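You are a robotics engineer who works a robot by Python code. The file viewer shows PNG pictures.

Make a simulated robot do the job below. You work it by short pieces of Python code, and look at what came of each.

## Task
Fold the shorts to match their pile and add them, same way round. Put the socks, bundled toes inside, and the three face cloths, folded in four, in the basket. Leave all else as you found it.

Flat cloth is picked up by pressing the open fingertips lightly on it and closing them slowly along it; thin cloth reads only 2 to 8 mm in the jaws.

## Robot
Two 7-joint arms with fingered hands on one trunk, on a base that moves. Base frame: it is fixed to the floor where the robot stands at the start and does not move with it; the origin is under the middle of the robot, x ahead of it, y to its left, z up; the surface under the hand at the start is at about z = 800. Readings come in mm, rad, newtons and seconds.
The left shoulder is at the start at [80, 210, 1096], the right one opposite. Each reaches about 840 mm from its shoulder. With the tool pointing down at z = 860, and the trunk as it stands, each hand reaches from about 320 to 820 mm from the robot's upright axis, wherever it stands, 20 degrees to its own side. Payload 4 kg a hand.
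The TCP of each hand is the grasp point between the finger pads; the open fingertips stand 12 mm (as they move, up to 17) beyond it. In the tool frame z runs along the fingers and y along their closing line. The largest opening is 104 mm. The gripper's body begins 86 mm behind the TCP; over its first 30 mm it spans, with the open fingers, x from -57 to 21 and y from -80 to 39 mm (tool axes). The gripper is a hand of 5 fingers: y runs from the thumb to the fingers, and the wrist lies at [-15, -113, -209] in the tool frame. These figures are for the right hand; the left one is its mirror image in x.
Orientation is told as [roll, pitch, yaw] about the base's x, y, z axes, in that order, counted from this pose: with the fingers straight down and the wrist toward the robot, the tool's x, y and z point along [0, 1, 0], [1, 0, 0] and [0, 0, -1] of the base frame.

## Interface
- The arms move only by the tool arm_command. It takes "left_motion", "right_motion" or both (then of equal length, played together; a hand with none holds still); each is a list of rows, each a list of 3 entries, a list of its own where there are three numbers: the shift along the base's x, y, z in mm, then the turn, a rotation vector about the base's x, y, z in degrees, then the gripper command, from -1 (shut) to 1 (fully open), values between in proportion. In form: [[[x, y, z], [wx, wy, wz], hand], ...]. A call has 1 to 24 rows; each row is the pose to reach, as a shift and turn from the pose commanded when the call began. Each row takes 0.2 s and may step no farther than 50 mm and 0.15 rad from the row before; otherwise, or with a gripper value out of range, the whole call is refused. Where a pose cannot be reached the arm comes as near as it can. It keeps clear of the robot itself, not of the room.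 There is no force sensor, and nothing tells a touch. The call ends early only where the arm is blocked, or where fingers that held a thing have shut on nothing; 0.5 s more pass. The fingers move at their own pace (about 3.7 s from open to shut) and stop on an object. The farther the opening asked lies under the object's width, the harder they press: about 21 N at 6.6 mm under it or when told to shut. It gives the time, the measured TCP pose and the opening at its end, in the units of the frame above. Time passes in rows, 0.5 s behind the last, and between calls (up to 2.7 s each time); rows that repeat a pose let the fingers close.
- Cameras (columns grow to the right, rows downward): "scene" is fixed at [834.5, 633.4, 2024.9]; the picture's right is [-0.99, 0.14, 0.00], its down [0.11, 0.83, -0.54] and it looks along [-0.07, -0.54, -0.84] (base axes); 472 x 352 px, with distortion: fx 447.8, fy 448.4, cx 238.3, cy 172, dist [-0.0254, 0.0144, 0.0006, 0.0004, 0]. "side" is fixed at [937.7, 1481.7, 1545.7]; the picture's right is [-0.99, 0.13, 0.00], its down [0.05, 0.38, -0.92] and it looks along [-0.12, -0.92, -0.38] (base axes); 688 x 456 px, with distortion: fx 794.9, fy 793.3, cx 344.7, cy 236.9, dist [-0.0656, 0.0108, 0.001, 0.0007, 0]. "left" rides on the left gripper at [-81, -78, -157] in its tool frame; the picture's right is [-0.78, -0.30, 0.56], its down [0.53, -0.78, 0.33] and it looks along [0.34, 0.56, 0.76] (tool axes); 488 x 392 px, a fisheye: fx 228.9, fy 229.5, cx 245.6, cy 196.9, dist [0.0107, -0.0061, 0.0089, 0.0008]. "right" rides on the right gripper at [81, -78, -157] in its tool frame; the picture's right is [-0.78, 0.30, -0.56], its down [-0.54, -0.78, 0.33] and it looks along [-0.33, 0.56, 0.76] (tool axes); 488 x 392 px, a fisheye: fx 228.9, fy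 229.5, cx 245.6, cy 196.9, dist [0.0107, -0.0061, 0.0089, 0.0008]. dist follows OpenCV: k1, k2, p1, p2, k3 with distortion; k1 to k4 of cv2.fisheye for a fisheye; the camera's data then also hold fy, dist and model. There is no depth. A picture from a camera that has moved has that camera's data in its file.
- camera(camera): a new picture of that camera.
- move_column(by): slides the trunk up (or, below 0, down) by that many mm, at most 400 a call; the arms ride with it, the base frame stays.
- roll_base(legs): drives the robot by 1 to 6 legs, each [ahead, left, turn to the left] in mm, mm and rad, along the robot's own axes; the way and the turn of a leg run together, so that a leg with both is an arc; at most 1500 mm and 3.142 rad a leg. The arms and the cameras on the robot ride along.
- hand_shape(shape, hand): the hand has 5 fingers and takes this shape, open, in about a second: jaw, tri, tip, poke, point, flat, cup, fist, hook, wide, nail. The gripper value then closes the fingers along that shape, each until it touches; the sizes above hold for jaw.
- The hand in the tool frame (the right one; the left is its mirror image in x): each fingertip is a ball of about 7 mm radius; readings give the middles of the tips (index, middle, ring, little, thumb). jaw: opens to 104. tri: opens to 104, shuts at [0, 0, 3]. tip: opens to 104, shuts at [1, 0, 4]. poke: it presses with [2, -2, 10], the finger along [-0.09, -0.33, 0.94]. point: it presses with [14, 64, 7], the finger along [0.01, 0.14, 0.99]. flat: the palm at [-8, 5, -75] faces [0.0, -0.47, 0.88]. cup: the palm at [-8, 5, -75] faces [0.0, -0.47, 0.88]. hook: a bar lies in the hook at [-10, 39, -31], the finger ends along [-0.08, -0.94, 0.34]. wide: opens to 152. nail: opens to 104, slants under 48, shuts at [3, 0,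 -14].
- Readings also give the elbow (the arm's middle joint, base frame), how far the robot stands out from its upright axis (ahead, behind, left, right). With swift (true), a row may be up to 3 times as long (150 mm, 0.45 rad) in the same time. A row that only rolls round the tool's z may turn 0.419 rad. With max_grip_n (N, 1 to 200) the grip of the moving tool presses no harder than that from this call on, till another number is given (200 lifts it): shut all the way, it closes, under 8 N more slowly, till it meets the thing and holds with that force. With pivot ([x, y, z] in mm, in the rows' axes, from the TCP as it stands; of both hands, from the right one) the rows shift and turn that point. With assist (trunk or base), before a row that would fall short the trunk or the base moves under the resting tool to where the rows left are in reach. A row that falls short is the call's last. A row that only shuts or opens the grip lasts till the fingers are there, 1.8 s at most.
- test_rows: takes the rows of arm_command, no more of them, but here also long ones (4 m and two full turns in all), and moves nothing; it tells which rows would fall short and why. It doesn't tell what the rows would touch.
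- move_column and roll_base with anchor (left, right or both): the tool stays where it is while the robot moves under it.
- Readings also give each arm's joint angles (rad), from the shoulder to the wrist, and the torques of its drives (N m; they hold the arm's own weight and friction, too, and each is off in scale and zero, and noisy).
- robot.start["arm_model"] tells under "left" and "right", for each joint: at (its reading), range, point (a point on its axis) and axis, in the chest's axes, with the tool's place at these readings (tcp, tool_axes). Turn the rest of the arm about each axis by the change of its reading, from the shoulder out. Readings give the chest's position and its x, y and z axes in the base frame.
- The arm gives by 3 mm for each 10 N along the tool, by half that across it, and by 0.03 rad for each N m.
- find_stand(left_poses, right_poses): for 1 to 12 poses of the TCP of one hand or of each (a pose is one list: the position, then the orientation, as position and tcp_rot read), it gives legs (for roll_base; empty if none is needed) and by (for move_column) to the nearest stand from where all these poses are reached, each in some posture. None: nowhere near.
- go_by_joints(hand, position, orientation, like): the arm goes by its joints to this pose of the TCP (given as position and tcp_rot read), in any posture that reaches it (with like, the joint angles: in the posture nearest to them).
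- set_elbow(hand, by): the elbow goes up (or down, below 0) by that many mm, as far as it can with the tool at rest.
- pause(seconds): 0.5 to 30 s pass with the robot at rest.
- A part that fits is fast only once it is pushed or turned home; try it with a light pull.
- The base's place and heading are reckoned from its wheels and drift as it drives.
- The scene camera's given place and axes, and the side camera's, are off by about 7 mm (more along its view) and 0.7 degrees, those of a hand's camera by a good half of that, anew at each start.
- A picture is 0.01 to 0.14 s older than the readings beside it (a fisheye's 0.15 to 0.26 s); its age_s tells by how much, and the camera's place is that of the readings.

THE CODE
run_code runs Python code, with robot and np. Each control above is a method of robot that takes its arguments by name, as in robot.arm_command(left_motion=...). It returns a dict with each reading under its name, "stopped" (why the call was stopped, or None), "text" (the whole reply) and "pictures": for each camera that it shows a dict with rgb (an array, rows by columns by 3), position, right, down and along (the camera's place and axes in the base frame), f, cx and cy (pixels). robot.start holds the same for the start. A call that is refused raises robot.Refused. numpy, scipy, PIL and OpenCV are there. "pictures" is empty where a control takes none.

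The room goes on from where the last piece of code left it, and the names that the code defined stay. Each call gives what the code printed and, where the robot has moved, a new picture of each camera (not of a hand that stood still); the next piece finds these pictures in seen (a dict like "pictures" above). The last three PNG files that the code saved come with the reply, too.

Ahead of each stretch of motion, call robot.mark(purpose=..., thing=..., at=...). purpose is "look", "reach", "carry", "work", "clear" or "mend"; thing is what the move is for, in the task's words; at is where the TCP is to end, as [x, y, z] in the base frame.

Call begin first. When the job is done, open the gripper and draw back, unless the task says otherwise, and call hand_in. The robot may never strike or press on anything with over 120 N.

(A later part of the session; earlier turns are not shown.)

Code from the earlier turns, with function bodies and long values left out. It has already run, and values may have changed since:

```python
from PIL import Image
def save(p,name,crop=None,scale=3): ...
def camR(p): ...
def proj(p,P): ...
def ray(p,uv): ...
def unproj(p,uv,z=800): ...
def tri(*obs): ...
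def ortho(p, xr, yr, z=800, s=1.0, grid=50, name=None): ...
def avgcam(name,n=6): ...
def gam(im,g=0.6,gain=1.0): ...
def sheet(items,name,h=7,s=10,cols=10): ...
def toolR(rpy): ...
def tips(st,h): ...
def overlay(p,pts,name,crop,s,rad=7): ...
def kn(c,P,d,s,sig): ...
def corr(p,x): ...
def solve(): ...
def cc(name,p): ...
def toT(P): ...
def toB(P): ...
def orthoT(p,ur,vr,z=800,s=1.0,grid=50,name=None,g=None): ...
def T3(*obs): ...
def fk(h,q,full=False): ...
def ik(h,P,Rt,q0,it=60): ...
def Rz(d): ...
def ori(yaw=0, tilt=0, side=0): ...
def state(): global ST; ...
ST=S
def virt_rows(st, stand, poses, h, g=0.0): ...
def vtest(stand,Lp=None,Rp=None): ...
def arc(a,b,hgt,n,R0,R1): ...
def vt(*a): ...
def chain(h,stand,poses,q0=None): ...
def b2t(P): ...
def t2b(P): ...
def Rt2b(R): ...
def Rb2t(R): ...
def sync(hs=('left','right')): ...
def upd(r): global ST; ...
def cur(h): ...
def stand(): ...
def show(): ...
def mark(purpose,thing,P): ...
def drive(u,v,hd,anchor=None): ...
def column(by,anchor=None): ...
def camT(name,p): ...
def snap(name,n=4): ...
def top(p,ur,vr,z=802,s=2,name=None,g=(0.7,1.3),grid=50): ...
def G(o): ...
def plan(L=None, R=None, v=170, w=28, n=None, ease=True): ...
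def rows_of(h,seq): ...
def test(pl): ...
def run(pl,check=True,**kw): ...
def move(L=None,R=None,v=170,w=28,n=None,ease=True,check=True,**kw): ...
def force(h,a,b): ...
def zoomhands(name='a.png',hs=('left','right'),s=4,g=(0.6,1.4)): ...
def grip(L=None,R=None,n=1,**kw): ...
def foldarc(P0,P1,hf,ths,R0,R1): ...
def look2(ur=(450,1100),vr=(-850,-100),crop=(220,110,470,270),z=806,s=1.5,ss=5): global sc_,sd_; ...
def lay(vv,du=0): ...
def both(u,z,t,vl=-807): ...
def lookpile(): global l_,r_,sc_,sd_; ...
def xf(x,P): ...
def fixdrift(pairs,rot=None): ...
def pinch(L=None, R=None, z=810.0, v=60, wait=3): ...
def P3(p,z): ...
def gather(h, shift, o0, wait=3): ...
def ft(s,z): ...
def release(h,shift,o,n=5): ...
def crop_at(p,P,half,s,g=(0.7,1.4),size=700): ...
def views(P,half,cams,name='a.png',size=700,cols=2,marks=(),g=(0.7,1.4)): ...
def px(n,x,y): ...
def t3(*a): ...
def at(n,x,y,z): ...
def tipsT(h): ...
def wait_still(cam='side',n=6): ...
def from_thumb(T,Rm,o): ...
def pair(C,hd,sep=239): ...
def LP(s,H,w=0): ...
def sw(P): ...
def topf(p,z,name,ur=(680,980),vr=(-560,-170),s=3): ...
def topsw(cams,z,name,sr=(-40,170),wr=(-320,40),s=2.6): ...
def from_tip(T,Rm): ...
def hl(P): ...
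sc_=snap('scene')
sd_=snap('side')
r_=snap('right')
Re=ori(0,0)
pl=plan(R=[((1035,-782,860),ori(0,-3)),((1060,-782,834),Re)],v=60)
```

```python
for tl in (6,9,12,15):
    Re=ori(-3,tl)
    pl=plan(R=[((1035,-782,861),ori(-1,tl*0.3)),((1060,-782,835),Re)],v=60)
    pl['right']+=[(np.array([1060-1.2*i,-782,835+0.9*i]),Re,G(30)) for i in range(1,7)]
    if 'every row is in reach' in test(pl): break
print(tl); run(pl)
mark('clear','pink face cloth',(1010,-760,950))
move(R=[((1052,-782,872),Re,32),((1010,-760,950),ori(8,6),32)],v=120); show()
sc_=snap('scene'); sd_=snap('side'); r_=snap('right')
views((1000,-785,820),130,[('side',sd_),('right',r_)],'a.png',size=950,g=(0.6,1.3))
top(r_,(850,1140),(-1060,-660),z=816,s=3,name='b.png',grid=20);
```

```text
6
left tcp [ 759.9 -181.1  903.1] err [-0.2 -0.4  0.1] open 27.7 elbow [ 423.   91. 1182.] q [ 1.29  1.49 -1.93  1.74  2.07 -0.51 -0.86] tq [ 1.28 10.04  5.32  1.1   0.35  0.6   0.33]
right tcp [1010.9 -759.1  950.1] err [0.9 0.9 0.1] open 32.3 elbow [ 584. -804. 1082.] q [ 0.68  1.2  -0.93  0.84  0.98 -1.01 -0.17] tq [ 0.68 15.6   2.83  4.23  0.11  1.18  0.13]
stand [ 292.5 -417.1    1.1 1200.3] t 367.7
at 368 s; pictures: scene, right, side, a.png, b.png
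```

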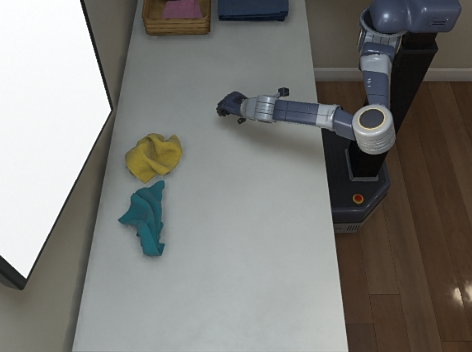

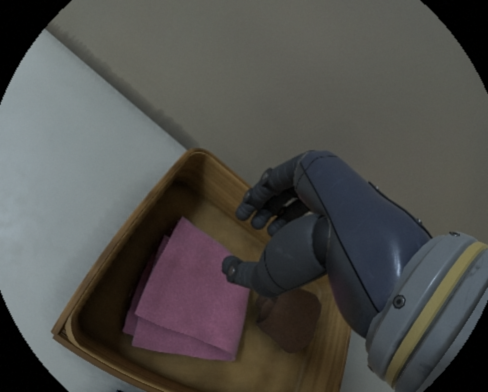

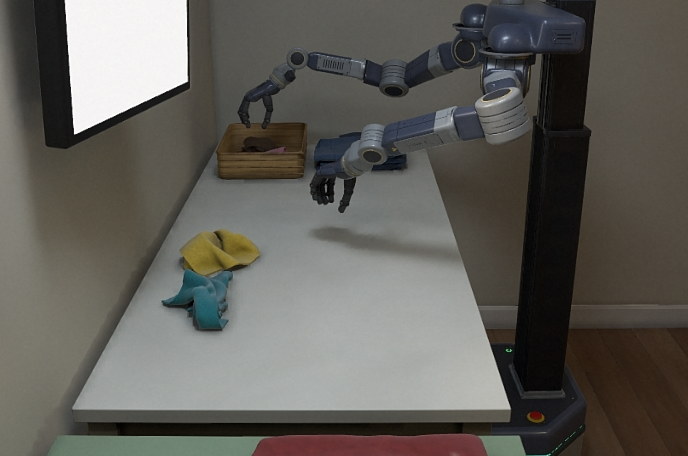

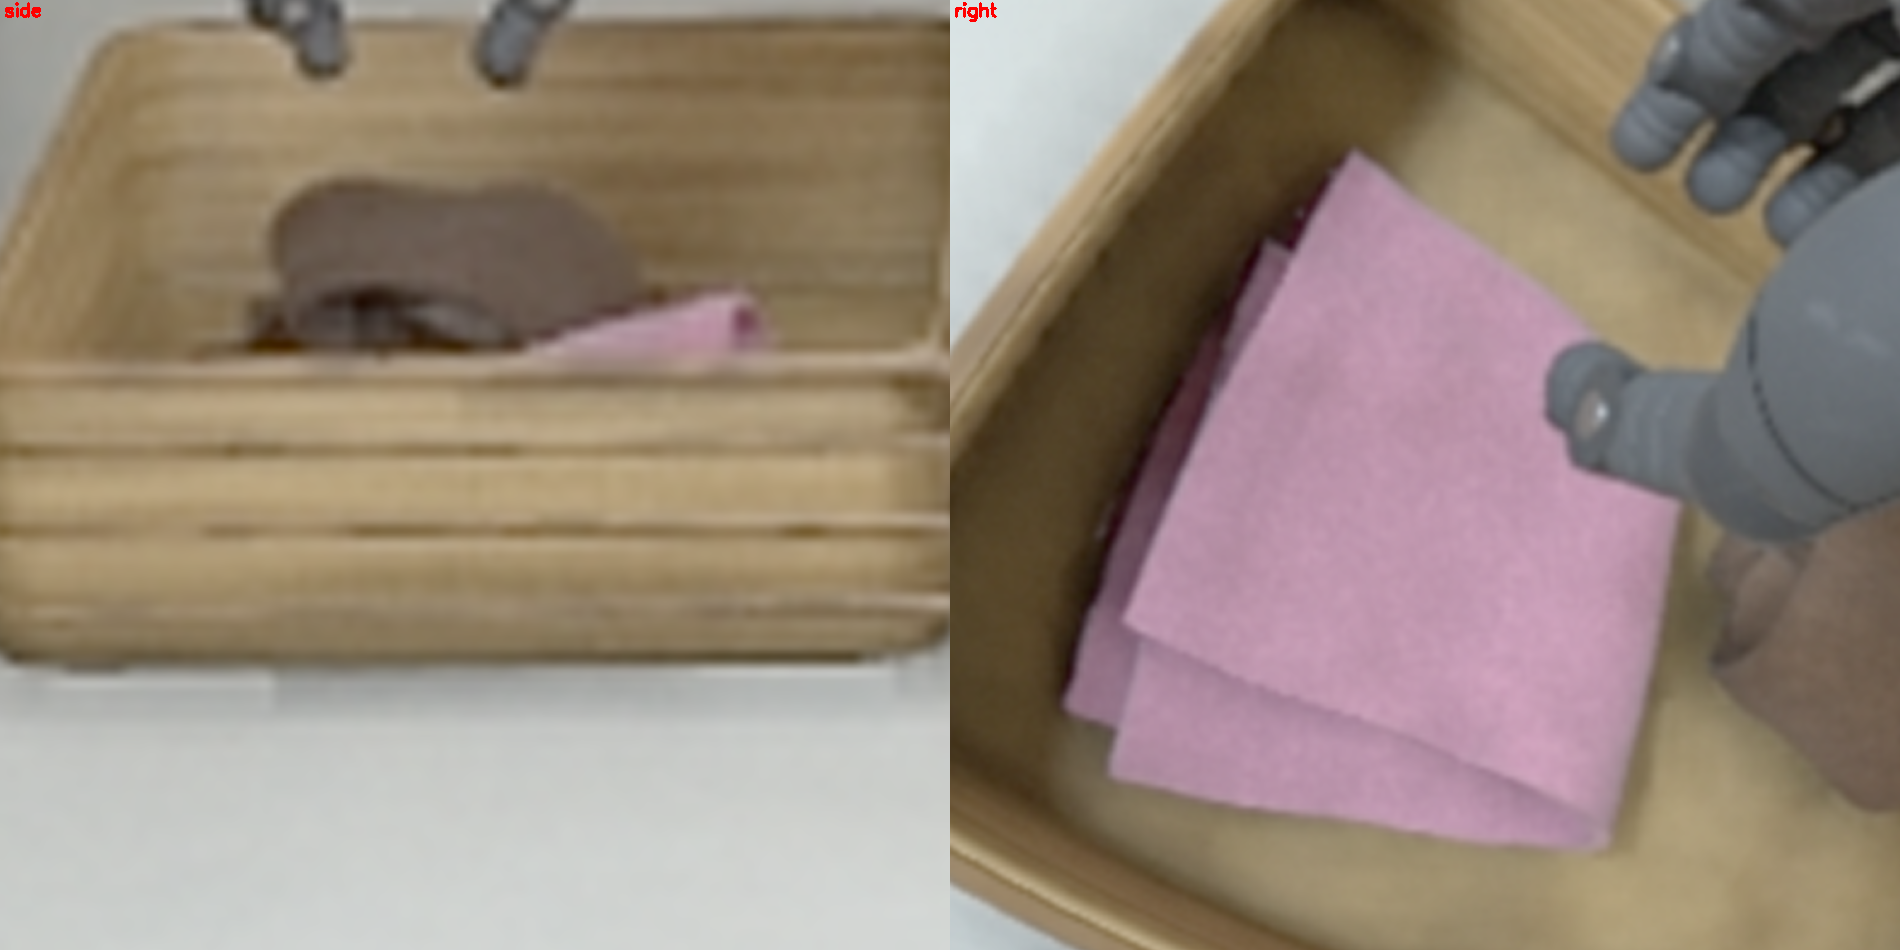

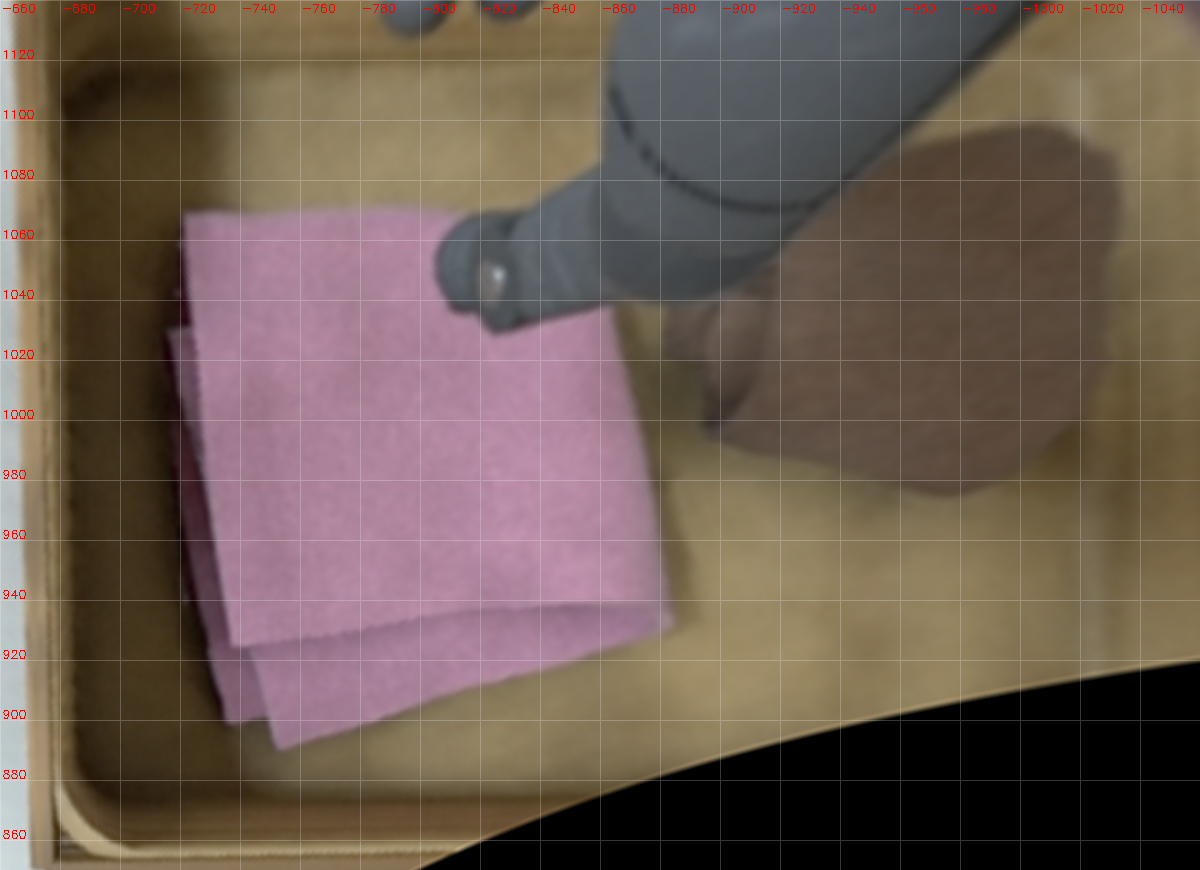

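```python
print(at('right',1125,622,819),at('right',1355,150,830),at('right',1110,775,812),at('right',1065,708,810))
Rc=ori(-35,2); C=at('right',1125,622,819); d=Rz(-35)@np.array([1.,0,0])
Pc=C+d*(4+22); Pc[2]=828
mark('mend','pink face cloth',Pc)
move(R=[(Pc+[15,0,70],ori(-20,4),28),(Pc+[0,0,22],Rc,28)],v=120); s0=dict(ST)
move(R=[(Pc,Rc,28)],v=50); show()
print(tips(ST,'right')[:,2]-7,force('right',s0,ST))
r_=snap('right'); sc_=snap('scene')
views(Pc,70,[('right',r_),('scene',sc_)],'a.png',size=850,g=(0.6,1.3))
```

```text
[ 924.8 -737.3  819. ] [1061.  -720.3  830. ] [ 890.1 -753.6  812. ] [ 898.6 -736.9  810. ]
left tcp [ 759.5 -180.8  903.2] err [-0.7 -0.   0.2] open 27.7 elbow [ 423.   91. 1182.] q [ 1.29  1.49 -1.93  1.74  2.07 -0.51 -0.87] tq [1.32 9.47 5.24 0.9  0.36 0.61 0.27]
right tcp [ 947.1 -751.7  828.9] err [1.  0.6 0.9] open 29.0 elbow [ 549. -780. 1012.] q [ 0.68  0.92 -1.1   1.07  0.24 -1.17  0.95] tq [ 0.3  12.06  2.3   3.89 -0.42  0.54  0.13]
stand [ 292.5 -417.1    1.1 1200.7] t 371.0
[819.23 818.5  822.68 836.61 818.08] [-0.08 -0.42  2.3 ]
at 371 s; pictures: scene, right, side, a.png
```

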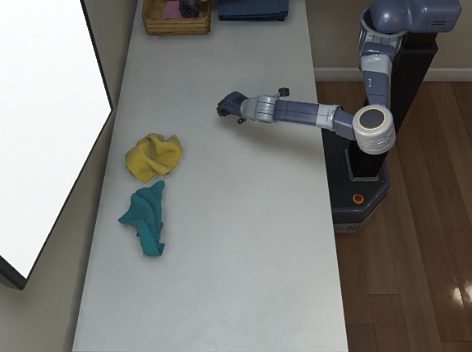

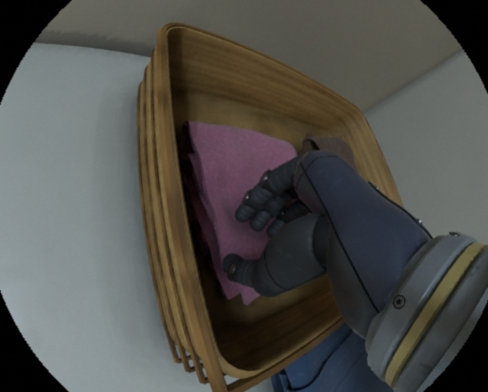

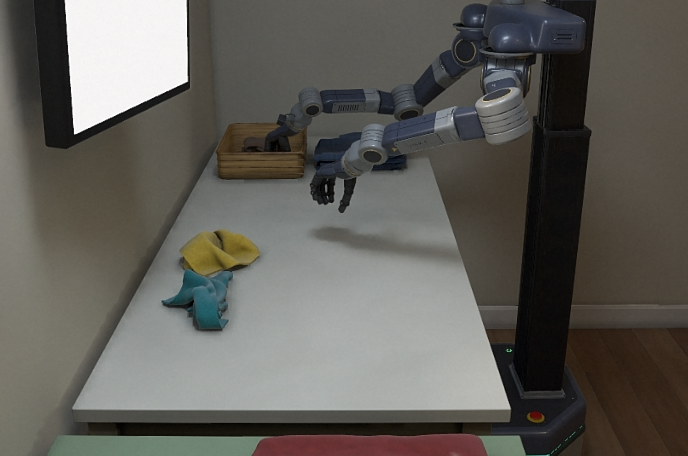

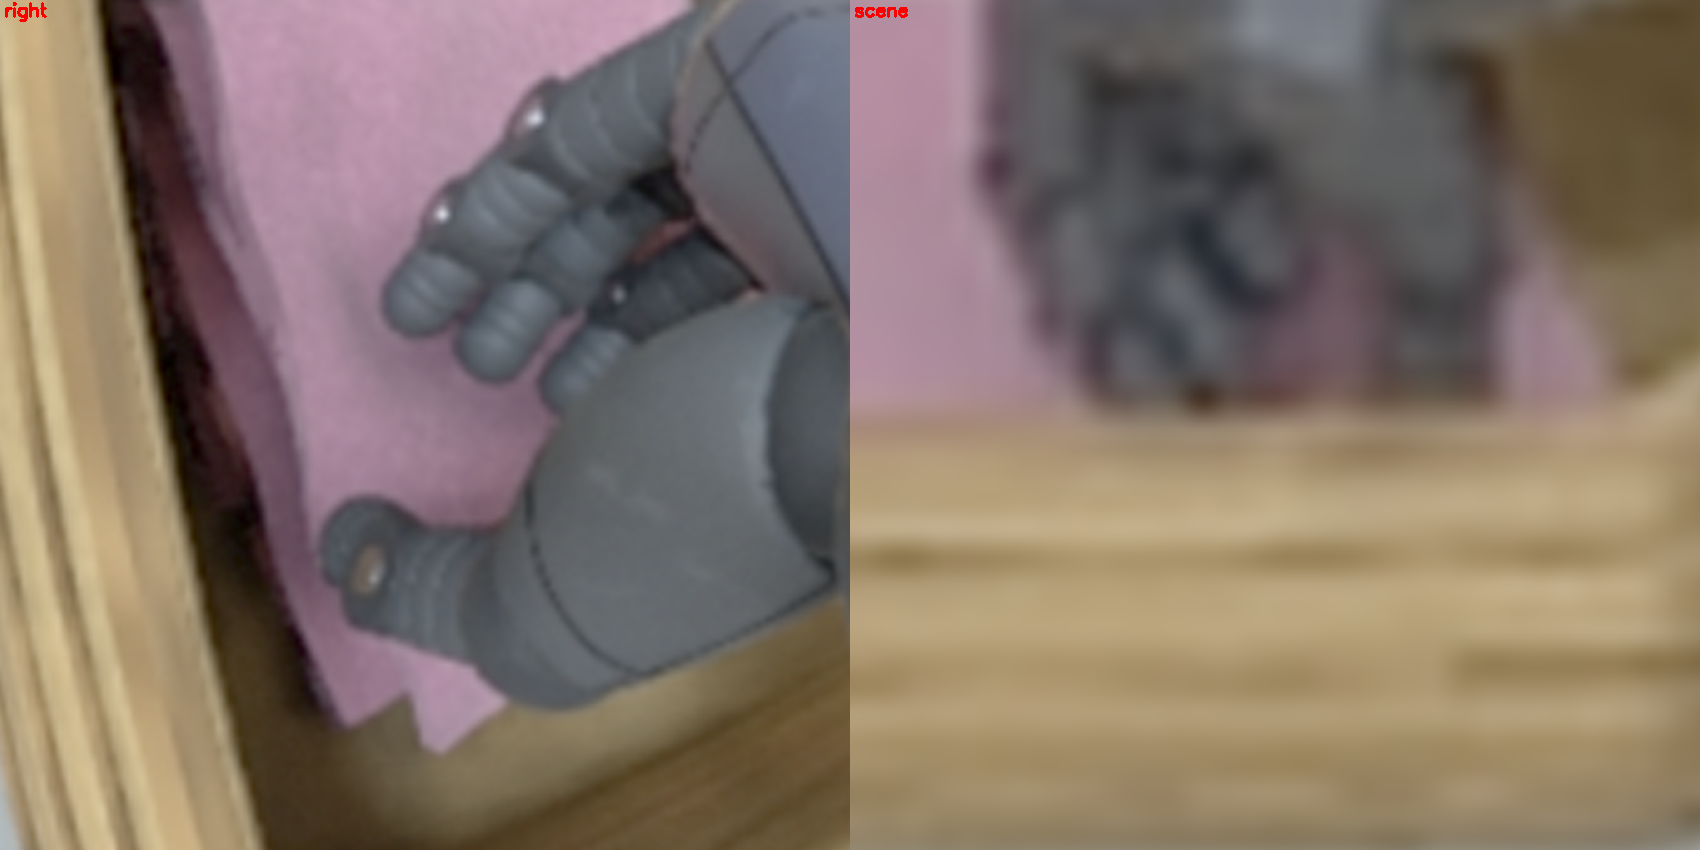

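```python
Rc=ori(-35,5.5); Pc2=Pc+[0,0,-2.0]
pl=plan(R=[(Pc2,Rc,28)],n=2); run(pl,check=False); print(tips(ST,'right')[:,2]-7)
run({'right':gather('right',(0,0,0),28,wait=1)},check=False); print(ST['right_opening'])
move(R=[(Pc2+[8,-4,45],Rc)],v=60); show()
r_=snap('right'); sc_=snap('scene'); sd_=snap('side')
views(Pc2+[10,0,25],90,[('right',r_),('scene',sc_),('side',sd_)],'a.png',size=660,cols=3,g=(0.6,1.3))
```

```text
[818.89 818.15 822.33 836.3  815.34]
4.6
left tcp [ 759.8 -181.   903.1] err [-0.3 -0.3  0.1] open 27.7 elbow [ 423.   91. 1182.] q [ 1.29  1.49 -1.93  1.74  2.07 -0.51 -0.87] tq [ 1.29 10.03  5.14  1.2   0.37  0.59  0.3 ]
right tcp [ 954.6 -756.1  870.6] err [ 0.5  0.2 -0.4] open 3.6 elbow [ 552. -785. 1019.] q [ 0.69  0.95 -1.07  1.15  0.22 -1.22  0.95] tq [ 0.59 13.2   3.21  4.02 -0.7   0.77  0.1 ]
stand [ 292.5 -417.1    1.1 1200.7] t 375.8
at 376 s; pictures: scene, right, side, a.png
```

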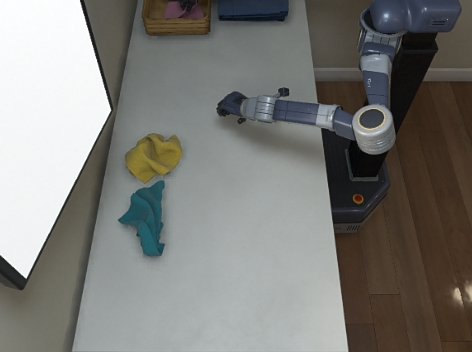

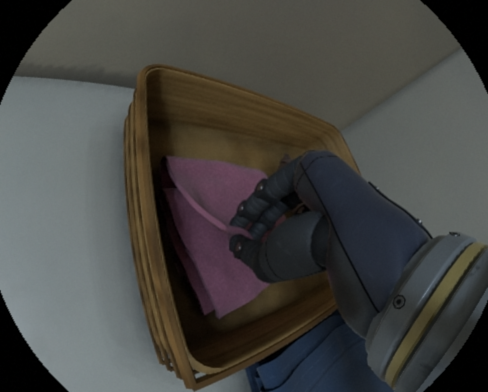

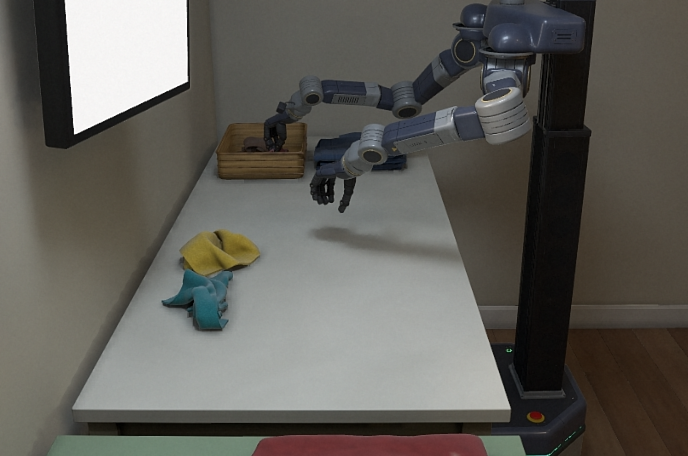

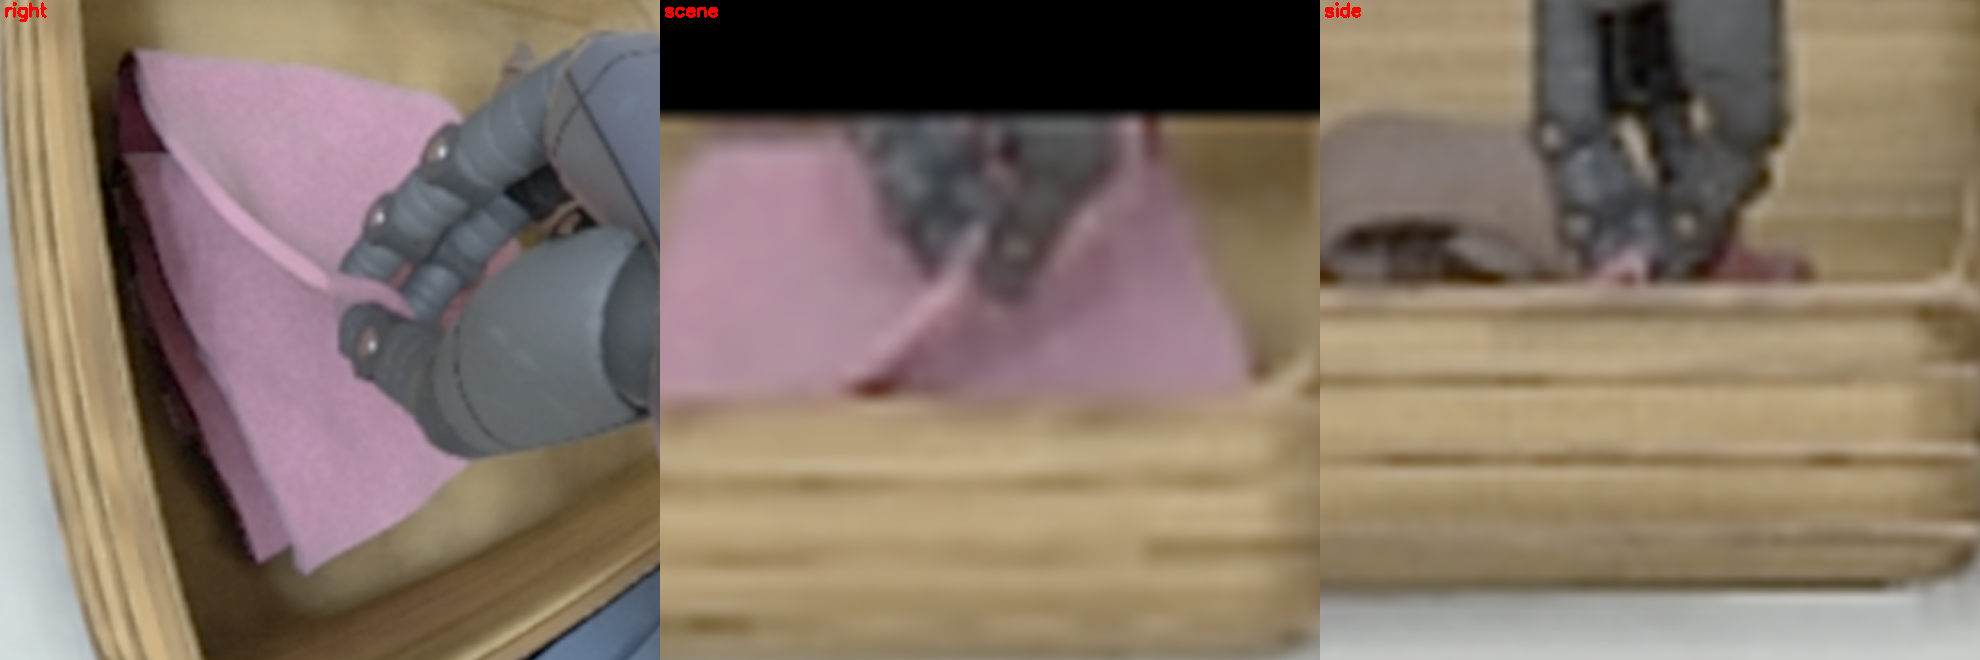

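```python
mark('mend','pink face cloth',(775,-490,1245))
pl=plan(R=[((985,-770,960),ori(-30,10)),((985,-770,1130),ori(-15,20)),((965,-745,1285),ori(0,28)),((860,-600,1290),ori(8,28)),((775,-490,1245),ori(15,28))],v=170,w=30)
print(test(pl)); run(pl); show()
sc_=snap('scene'); sd_=snap('side'); r_=snap('right'); l_=snap('left')
views((775,-490,1050),220,[('side',sd_),('scene',sc_),('right',r_),('left',l_)],'a.png',size=800,g=(0.7,1.3))
```

```text
every row is in reach
left tcp [ 759.8 -180.7  903.1] err [-0.4  0.   0.1] open 27.7 elbow [ 424.   91. 1183.] q [ 1.29  1.49 -1.93  1.74  2.08 -0.51 -0.87] tq [1.23 9.69 5.28 0.99 0.39 0.59 0.26]
right tcp [ 775.2 -489.6 1244.5] err [ 0.2  0.4 -0.5] open 2.0 elbow [ 625. -792. 1195.] q [ 0.57  1.6  -0.77  2.04  0.91 -1.72  0.89] tq [ 0.12 10.2   3.65 -1.8  -0.87  0.88  0.15]
stand [ 292.5 -417.1    1.1 1198.9] t 381.1
at 387 s; pictures: scene, right, side, a.png
```

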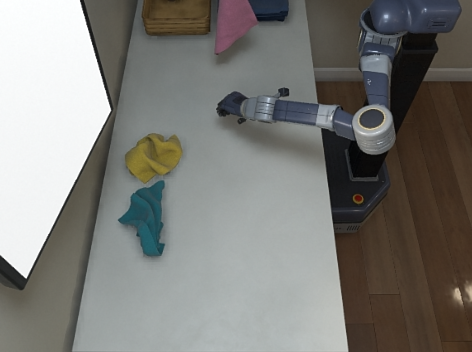

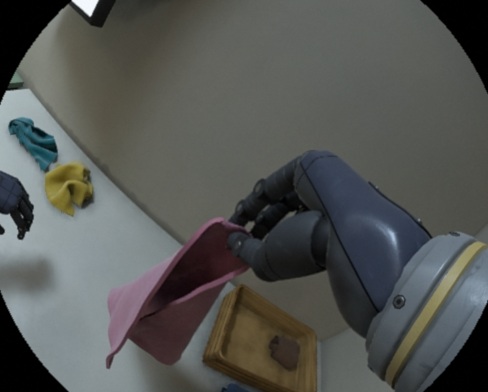

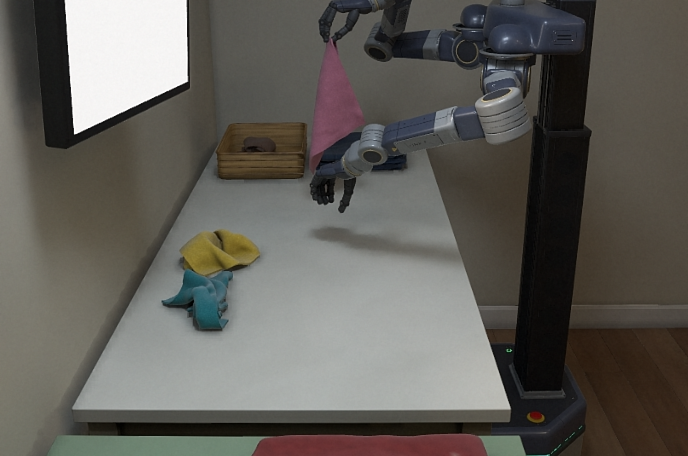

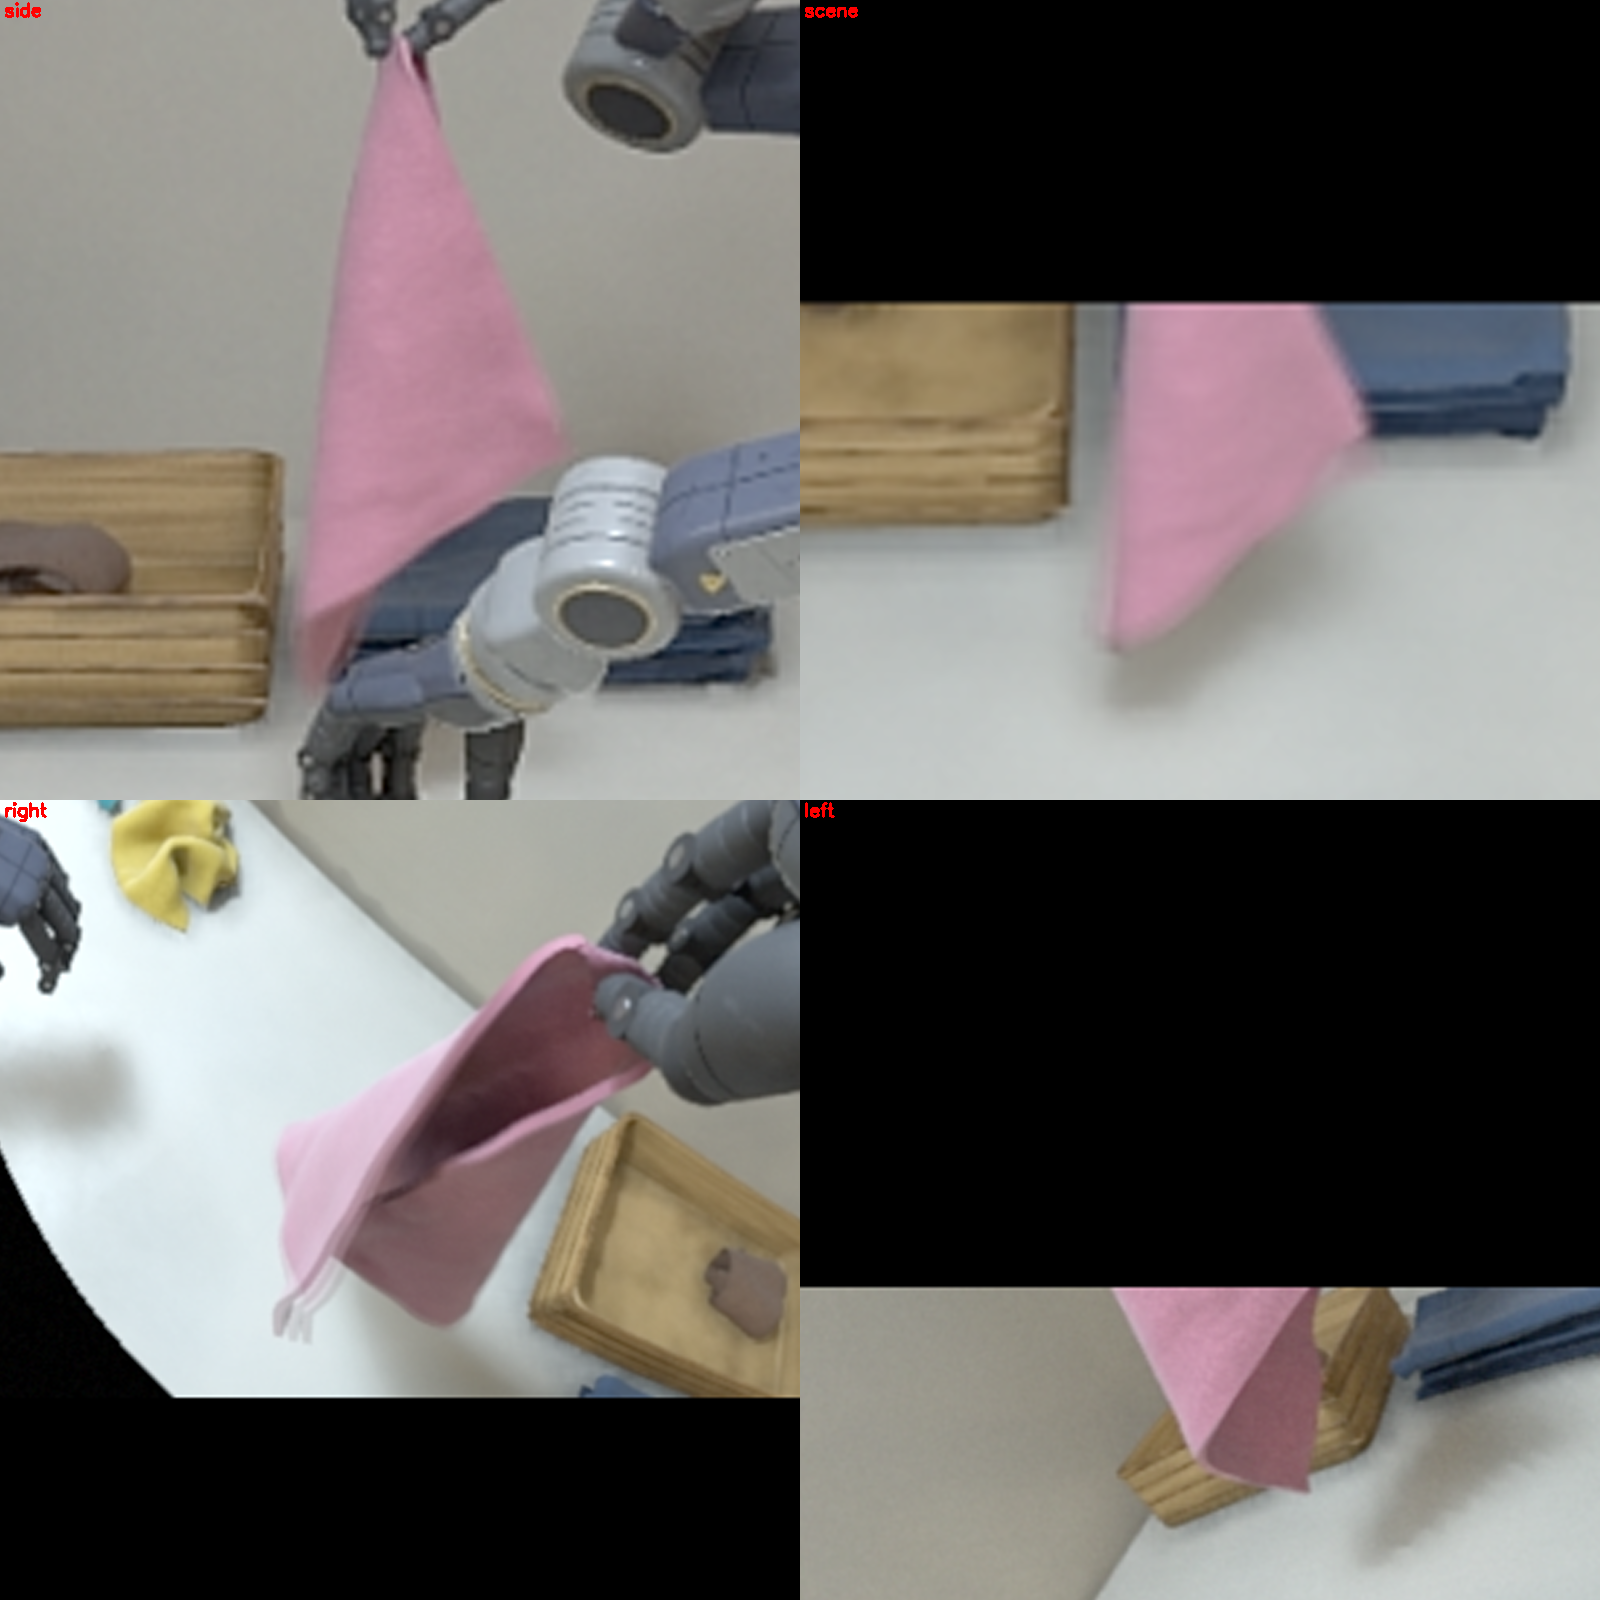

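```python
sc_=snap('scene'); sd_=snap('side'); r_=snap('right')
views((720,-480,1000),130,[('side',sd_),('scene',sc_),('right',r_)],'a.png',size=660,cols=3,g=(0.7,1.3))
```

```text
at 387 s; pictures: a.png
```

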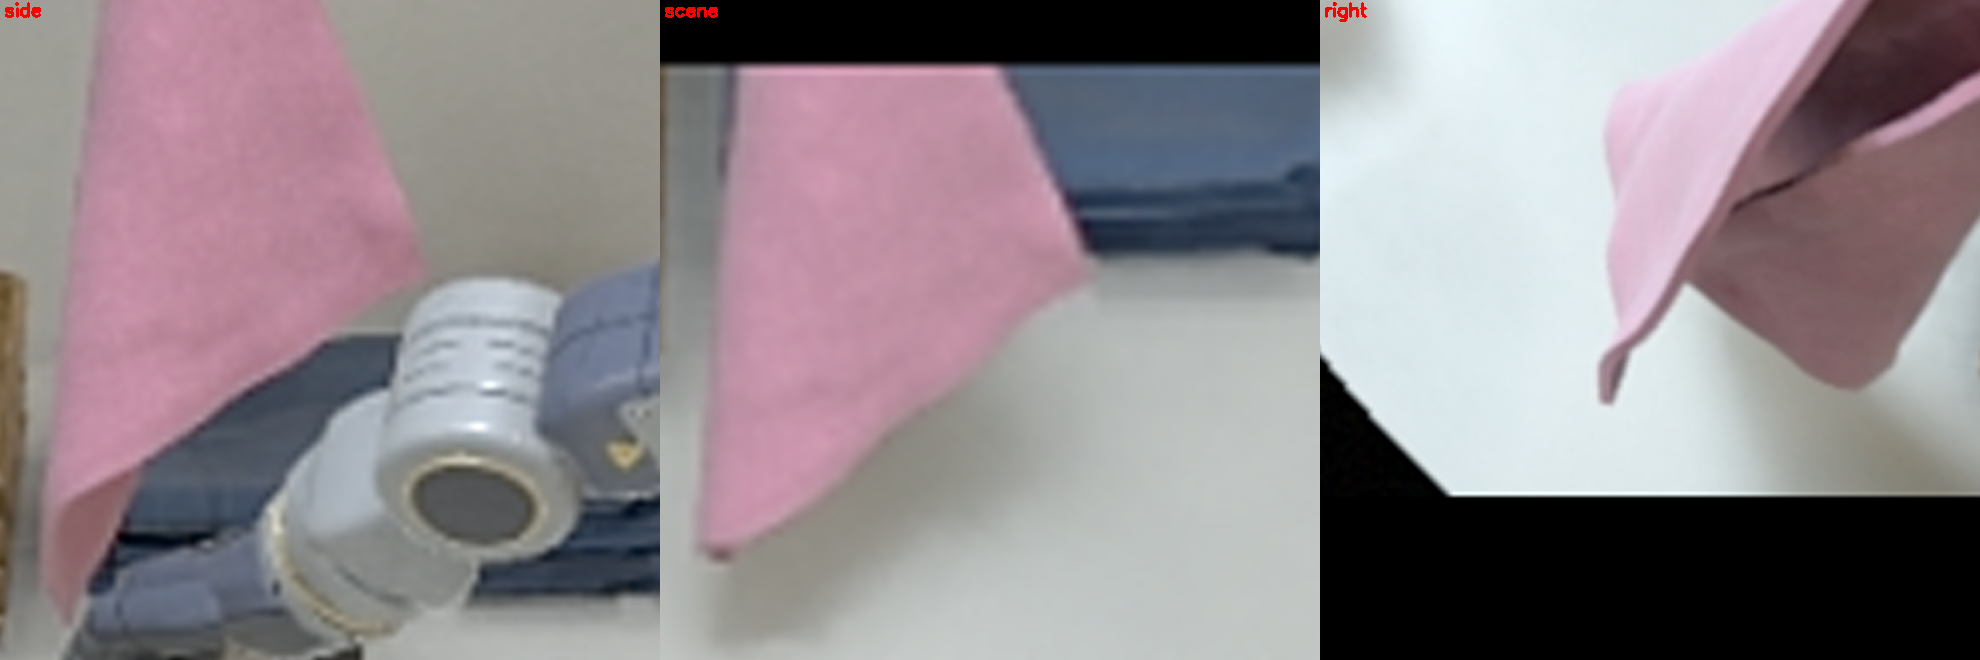

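```python
A=t3(('side',428,277),('scene',1100,272),('right',1606,404)); print(A)
B=t3(('side',50,520),('scene',700,545),('right',1612,95)); print(B)
P0=cur('right')[0]; dA=A[0]-P0; dB=B[0]-P0; print(dA,np.linalg.norm(dA),np.degrees(np.arctan2(*(A[0]-B[0])[[1,0]])))
PR=np.array([800,-480,1245.]); dy=-52
A2=PR+Rz(dy)@dA; hdg=np.degrees(np.arctan2(*(A[0]-B[0])[[1,0]]))+dy; print(A2,hdg)
Rg=ori((hdg%360)-90,0,-78); print((hdg%360)-90)
pre=A2-Rg[:,2]*55+[0,0,4]
pl=plan(R=[((790,-485,1245),ori(15+dy/2,26)),(PR,ori(15+dy,24))],L=[((715,-240,960),ori(-10,6,-35),32),(pre,Rg,32)],v=150,w=30)
print(pre,len(pl['left']),test(pl))
for h in pl:
    c=chain(h,stand(),[(p,R) for p,R,g in pl[h]])
    for q,e,a,pts in c[::5]+[c[-1]]: print(h,q.round(2),round(e,1),'elbow',pts[3].round(),'wrist',pts[5].round())
```

```text
(array([ 681.3, -480.3, 1023.4]), [2.2, 3.1, 1.7])
(array([ 824.3, -415. ,  944. ]), [3.8, 8.8, 10.3])
[ -93.7    9.7 -221.6] 240.79107126303504 -155.45650540270017
[ 749.96 -400.19 1023.4 ] -207.45650540270017
62.543494597299826
[ 702.22 -375.39 1038.84] 23 right hand would fall short: row 14, 15, 16, 17, 18, 19, 20, 21, 22, 23 (row 14: the arm would meet the robot's body; short by 3.0 mm and 0.087 rad; another posture of the arm reaches the last pose; with assist the robot looks for a place from which the rows are in reach)
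left [ 1.3   1.5  -1.93  1.74  2.1  -0.51 -0.82] 0.1 elbow [ 423.   90. 1184.] wrist [ 668.  -54. 1086.]
left [ 1.34  1.65 -2.02  1.93  2.23 -0.29 -0.34] 0.5 elbow [ 409.   91. 1231.] wrist [ 627.  -71. 1103.]
left [ 1.29  1.79 -2.21  2.17  2.41  0.23 -0.03] 0.0 elbow [ 424.   80. 1276.] wrist [ 569. -115. 1099.]
left [ 1.09  1.48 -2.33  2.39  2.63  1.11 -0.16] 0.0 elbow [ 486.   71. 1185.] wrist [ 500. -210. 1078.]
left [ 0.6   0.82 -2.07  2.27  2.41  1.89 -0.32] 0.1 elbow [ 540.  -60. 1001.] wrist [ 467. -344. 1067.]
left [ 0.42  0.69 -1.91  2.18  2.31  1.98 -0.35] 0.1 elbow [ 535. -104.  972.] wrist [ 466. -380. 1068.]
right [ 0.55  1.61 -0.79  2.01  0.88 -1.73  0.91] 0.1 elbow [ 625. -789. 1199.] wrist [ 587. -550. 1377.]
right [ 0.41  1.74 -0.93  1.92  0.77 -1.93  1.16] 0.0 elbow [ 643. -752. 1239.] wrist [ 591. -492. 1381.]
right [ 0.36  1.96 -1.14  1.79  0.9  -1.98  1.43] 0.0 elbow [ 632. -735. 1305.] wrist [ 603. -447. 1384.]
right [ 0.29  2.12 -1.32  1.67  1.05 -1.98  1.61] 0.0 elbow [ 617. -713. 1352.] wrist [ 618. -414. 1387.]
right [ 0.23  2.13 -1.44  1.56  1.08 -1.98  1.7 ] 17.7 elbow [ 618. -697. 1358.] wrist [ 647. -399. 1382.]
right [ 0.22  2.13 -1.47  1.53  1.09 -1.98  1.71] 22.8 elbow [ 619. -693. 1359.] wrist [ 654. -395. 1380.]
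at 387 s; pictures: scene, side
```

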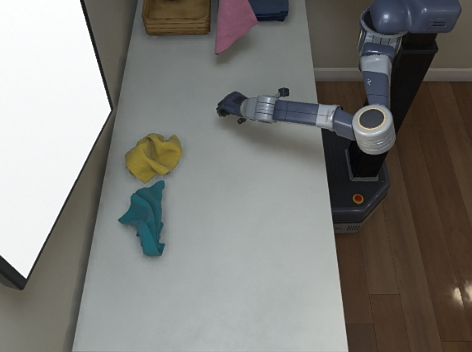

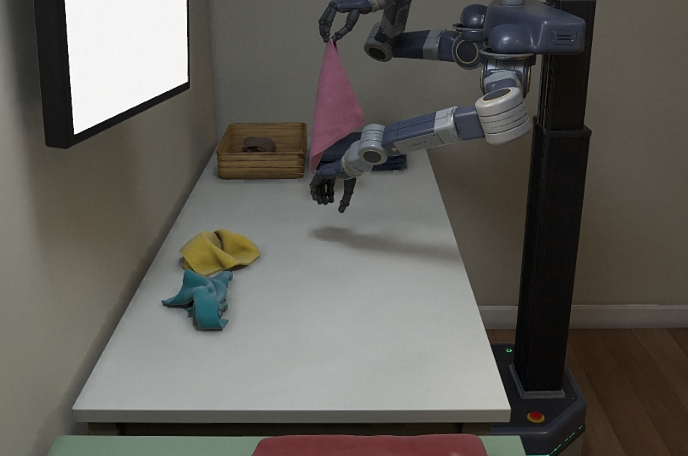

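```python
def cand(PR,dy,tl,sd):
    PR=np.array(PR,float); A2=PR+Rz(dy)@dA; yl=114.5+dy
    Rg=ori(yl,0,sd); pre=A2-Rg[:,2]*55+[0,0,4]
    P0=cur('right')[0]
    pl=plan(R=[((P0+PR)/2,ori(15+dy/2,(28+tl)/2)),(PR,ori(15+dy,tl))],L=[((cur('left')[0]+pre)/2+[-10,30,10],ori((yl-50)/2,6,sd/2),32),(pre,Rg,32)],v=150,w=32)
    return pl,A2,Rg,pre
for PR,dy,tl,sd in [((860,-520,1235),-35,35,-60),((880,-540,1235),-45,35,-60),((900,-540,1235),-55,35,-65),((900,-560,1235),-65,35,-65),((880,-500,1235),-45,40,-60)]:
    pl,A2,Rg,pre=cand(PR,dy,tl,sd); print(PR,dy,A2.round(),len(pl['left']),test(pl)[:200])
    for h in pl:
        q,e,a,pts=chain(h,stand(),[(p,R) for p,R,g in pl[h]])[-1]; print('   ',h,q.round(2),round(e,1),'elbow',pts[3].round(),'wrist',pts[5].round())
```

```text
(860, -520, 1235) -35 [ 789. -458. 1013.] 23 every row is in reach
    left [ 1.38 -0.78 -2.19  1.68  1.45  1.4  -1.  ] 0.0 elbow [ 315. -401.  977.] wrist [ 536. -527. 1137.]
    right [ 0.36  1.71 -1.15  1.75  0.44 -1.92  1.27] 0.0 elbow [ 648. -742. 1234.] wrist [ 655. -461. 1341.]
(880, -540, 1235) -45 [ 821. -467. 1013.] 21 every row is in reach
    left [ 1.39 -0.8  -2.07  1.76  1.61  1.15 -1.19] 0.0 elbow [ 315. -407.  983.] wrist [ 560. -490. 1137.]
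    right [ 0.31  1.73 -1.21  1.61  0.39 -1.98  1.32] 0.0 elbow [ 652. -728. 1242.] wrist [ 688. -447. 1341.]
(900, -540, 1235) -55 [ 854. -458. 1013.] 20 every row is in reach
    left [ 0.46  2.13 -2.54  2.11  2.83  1.    0.98] 96.0 elbow [ 577.  -82. 1374.] wrist [ 609. -224. 1111.]
    right [ 0.22  1.88 -1.43  1.39  0.55 -1.98  1.49] 0.2 elbow [ 650. -701. 1290.] wrist [ 727. -415. 1341.]
(900, -560, 1235) -65 [ 869. -471. 1013.] 19 right hand would fall short: row 17, 18, 19 (row 17: the arm would meet the robot's body; short by 6.0 mm and 0.052 rad; another posture of the arm reaches the last pose; with assist the robot looks f
    left [ 0.37  2.13 -2.54  1.99  2.83  0.87  0.99] 71.5 elbow [ 587. -100. 1374.] wrist [ 642. -242. 1114.]
    right [ 0.17  2.04 -1.67  1.27  0.8  -1.98  1.66] 0.2 elbow [ 634. -684. 1337.] wrist [ 752. -407. 1341.]
(880, -500, 1235) -45 [ 821. -427. 1013.] 21 every row is in reach
    left [-0.33  0.54 -0.74  1.89  2.32  1.87 -0.95] 0.0 elbow [ 505. -235.  934.] wrist [ 560. -450. 1137.]
    right [ 0.21  1.81 -1.37  1.56  0.41 -1.98  1.45] 0.2 elbow [ 657. -697. 1269.] wrist [ 681. -402. 1322.]
at 387 s; pictures: scene, side
```

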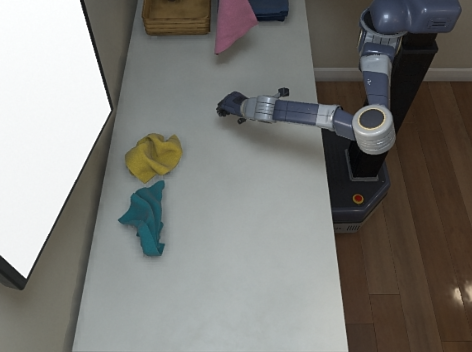

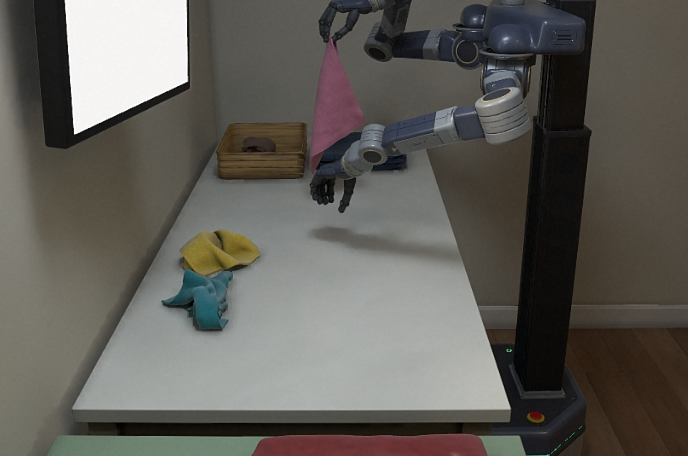

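```python
PR=np.array([880,-500,1235.]); dy=-45; A2=PR+Rz(dy)@dA; Rg=ori(114.5+dy,0,-60); pre=A2-Rg[:,2]*55
after=[(A2+Rg[:,2]*20,Rg),((790,-340,1060),ori(35,10,-35)),((745,-285,1095),ori(0,20,-10)),((900,-285,930),ori(0,22,0)),((760,-285,822),ori(0,35,0))]
def full(via):
    pl=plan(L=[(p,R,32) for p,R in via+[(pre,Rg)]+after],v=150,w=32)
    print(test(pl)[:300])
    c=chain('left',stand(),[(p,R) for p,R,g in pl['left']])
    for (q,e,a,pts),(p,R,g) in list(zip(c,pl['left']))[::6]: print('   ',p.round(),q.round(2),round(e,1),'elbow',pts[3].round())
full([((760,-270,970),ori(10,6,-30))])
print()
full([((790,-215,1000),ori(-15,0,0)),((790,-300,1050),ori(35,0,-15))])
```

```text
every row is in reach
    [ 760. -185.  907.] [ 1.29  1.5  -1.94  1.74  2.09 -0.48 -0.8 ] 0.1 elbow [ 426.   90. 1186.]
    [ 760. -236.  948.] [ 0.93  2.04 -2.39  2.01  2.43  0.28 -0.03] 0.0 elbow [ 506.   15. 1348.]
    [ 761. -305.  993.] [ 0.66  2.13 -2.54  2.21  2.83  0.81  0.35] 24.3 elbow [ 548.  -42. 1373.]
    [ 771. -393. 1038.] [ 0.62  2.13 -2.54  2.31  2.83  1.11  0.8 ] 101.7 elbow [ 554.  -49. 1374.]
    [ 830. -417. 1013.] [ 1.53 -0.82 -1.92  1.77  1.88  0.9  -1.63] 0.0 elbow [ 343. -420.  990.]
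    [ 778. -323. 1071.] [ 1.84 -0.91 -2.06  2.19  2.46  1.39 -2.97] 3.2 elbow [ 414. -431. 1007.]
    [ 758. -285. 1085.] [ 1.84 -0.31 -2.22  2.39  2.73  1.39 -2.97] 58.1 elbow [ 373. -285.  909.]
    [ 899. -285.  935.] [ 1.84 -0.42 -1.98  1.77  2.57  0.78 -2.97] 53.0 elbow [ 381. -320.  922.]
    [ 777. -285.  829.] [ 1.73  0.38 -2.37  1.83  2.33  0.71 -1.94] 0.4 elbow [330. -84. 926.]

left hand would fall short: row 11 (row 11: joint 6, 7 at its end (1 is at the shoulder); short by 23.0 mm and 0.175 rad; another posture of the arm reaches the last pose; with assist the robot looks for a place from which the rows are in reach)
    [ 764. -183.  914.] [ 1.26  1.57 -1.95  1.75  2.07 -0.46 -0.74] 0.0 elbow [ 435.   88. 1206.]
    [ 790. -221. 1006.] [ 0.91  2.13 -1.97  1.9   1.45 -0.57  0.98] 0.3 elbow [ 500.    7. 1366.]
    [ 790. -283. 1048.] [ 0.68  2.13 -1.79  1.94  1.3  -1.1   1.92] 0.0 elbow [ 545.  -27. 1363.]
    [ 783. -357. 1048.] [ 0.29  2.04 -1.91  2.02  0.99 -1.47  2.96] 0.0 elbow [ 611. -106. 1342.]
    [ 818. -428. 1014.] [ 0.03  1.2  -1.6   1.7   0.08 -1.98  2.97] 0.5 elbow [ 645. -171. 1093.]
    [ 803. -363. 1046.] [ 0.47  1.43 -1.59  2.05  0.38 -1.67  2.42] 0.0 elbow [ 618.  -47. 1156.]
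    [ 750. -291. 1091.] [ 0.94  1.7  -1.42  2.29  0.79 -1.3   1.69] 0.0 elbow [ 519.   52. 1234.]
    [ 840. -285. 1015.] [ 0.79  1.59 -1.72  1.96  0.52 -1.09  1.52] 0.0 elbow [ 559.   25. 1209.]
    [ 867. -285.  878.] [ 0.7   1.22 -2.    1.71 -0.12 -1.05  1.74] 0.0 elbow [ 567.   -3. 1104.]
at 387 s; pictures: scene, side
```

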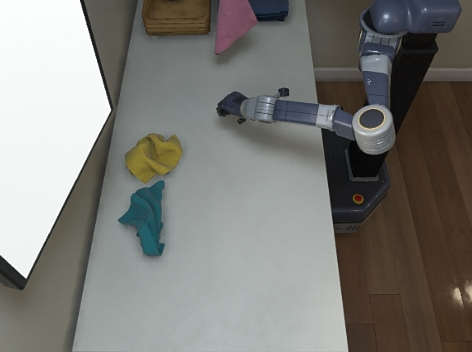

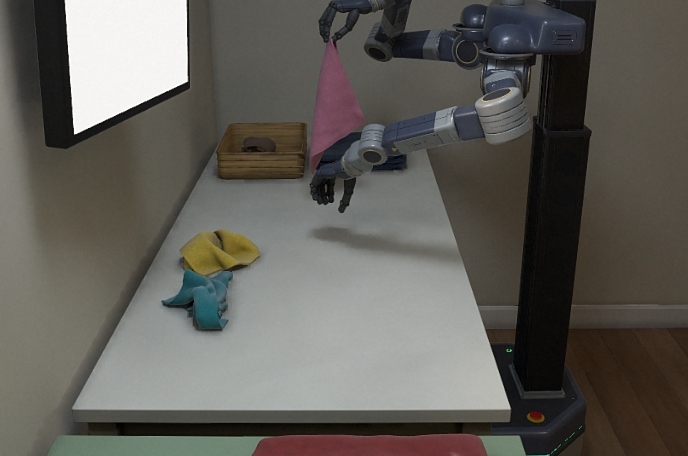

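```python
PR=np.array([870,-480,1235.]); dy=-45; A2=PR+Rz(dy)@dA; Rg=ori(33,0,-55); pre=A2-Rg[:,2]*55
after=[(A2+Rg[:,2]*15,Rg),((785,-330,1060),ori(15,10,-32)),((745,-285,1095),ori(0,20,-10)),((900,-285,930),ori(0,22,0)),((760,-285,822),ori(0,35,0))]
full([((780,-235,985),ori(-10,2,-15))])
pl=plan(R=[((825,-487,1242),ori(15+dy/2,34)),(PR,ori(15+dy,40))],L=[((780,-235,985),ori(-10,2,-15),36),(pre,Rg,40)],v=150,w=32); print(A2,pre,len(pl['left']),test(pl))
```

```text
every row is in reach
    [ 762. -184.  911.] [ 1.27  1.54 -1.94  1.74  2.08 -0.48 -0.77] 0.0 elbow [ 431.   89. 1196.]
    [ 780. -235.  985.] [ 0.92  2.13 -2.14  1.91  1.59 -0.22  0.95] 0.1 elbow [ 497.    6. 1369.]
    [ 783. -318. 1035.] [ 1.    1.61 -1.72  2.14  0.63 -0.82  2.12] 0.0 elbow [ 506.   61. 1215.]
    [ 816. -413. 1007.] [ 0.58  1.32 -1.73  1.97  0.23 -1.18  2.49] 0.3 elbow [ 595.  -24. 1128.]
    [ 759. -298. 1084.] [ 1.    1.92 -1.56  2.24  0.86 -0.96  1.83] 0.0 elbow [ 496.   46. 1303.]
    [ 836. -285. 1019.] [ 0.74  1.83 -1.87  1.98  0.57 -0.98  1.74] 0.0 elbow [ 560.    9. 1281.]
    [ 868. -285.  879.] [ 0.6   1.39 -2.14  1.71 -0.05 -1.06  1.95] 0.0 elbow [ 597.  -17. 1156.]
[ 810.6  -406.89 1013.4 ] [ 786.07 -369.1  1044.95] 17 every row is in reach
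at 387 s; pictures: scene, side
```

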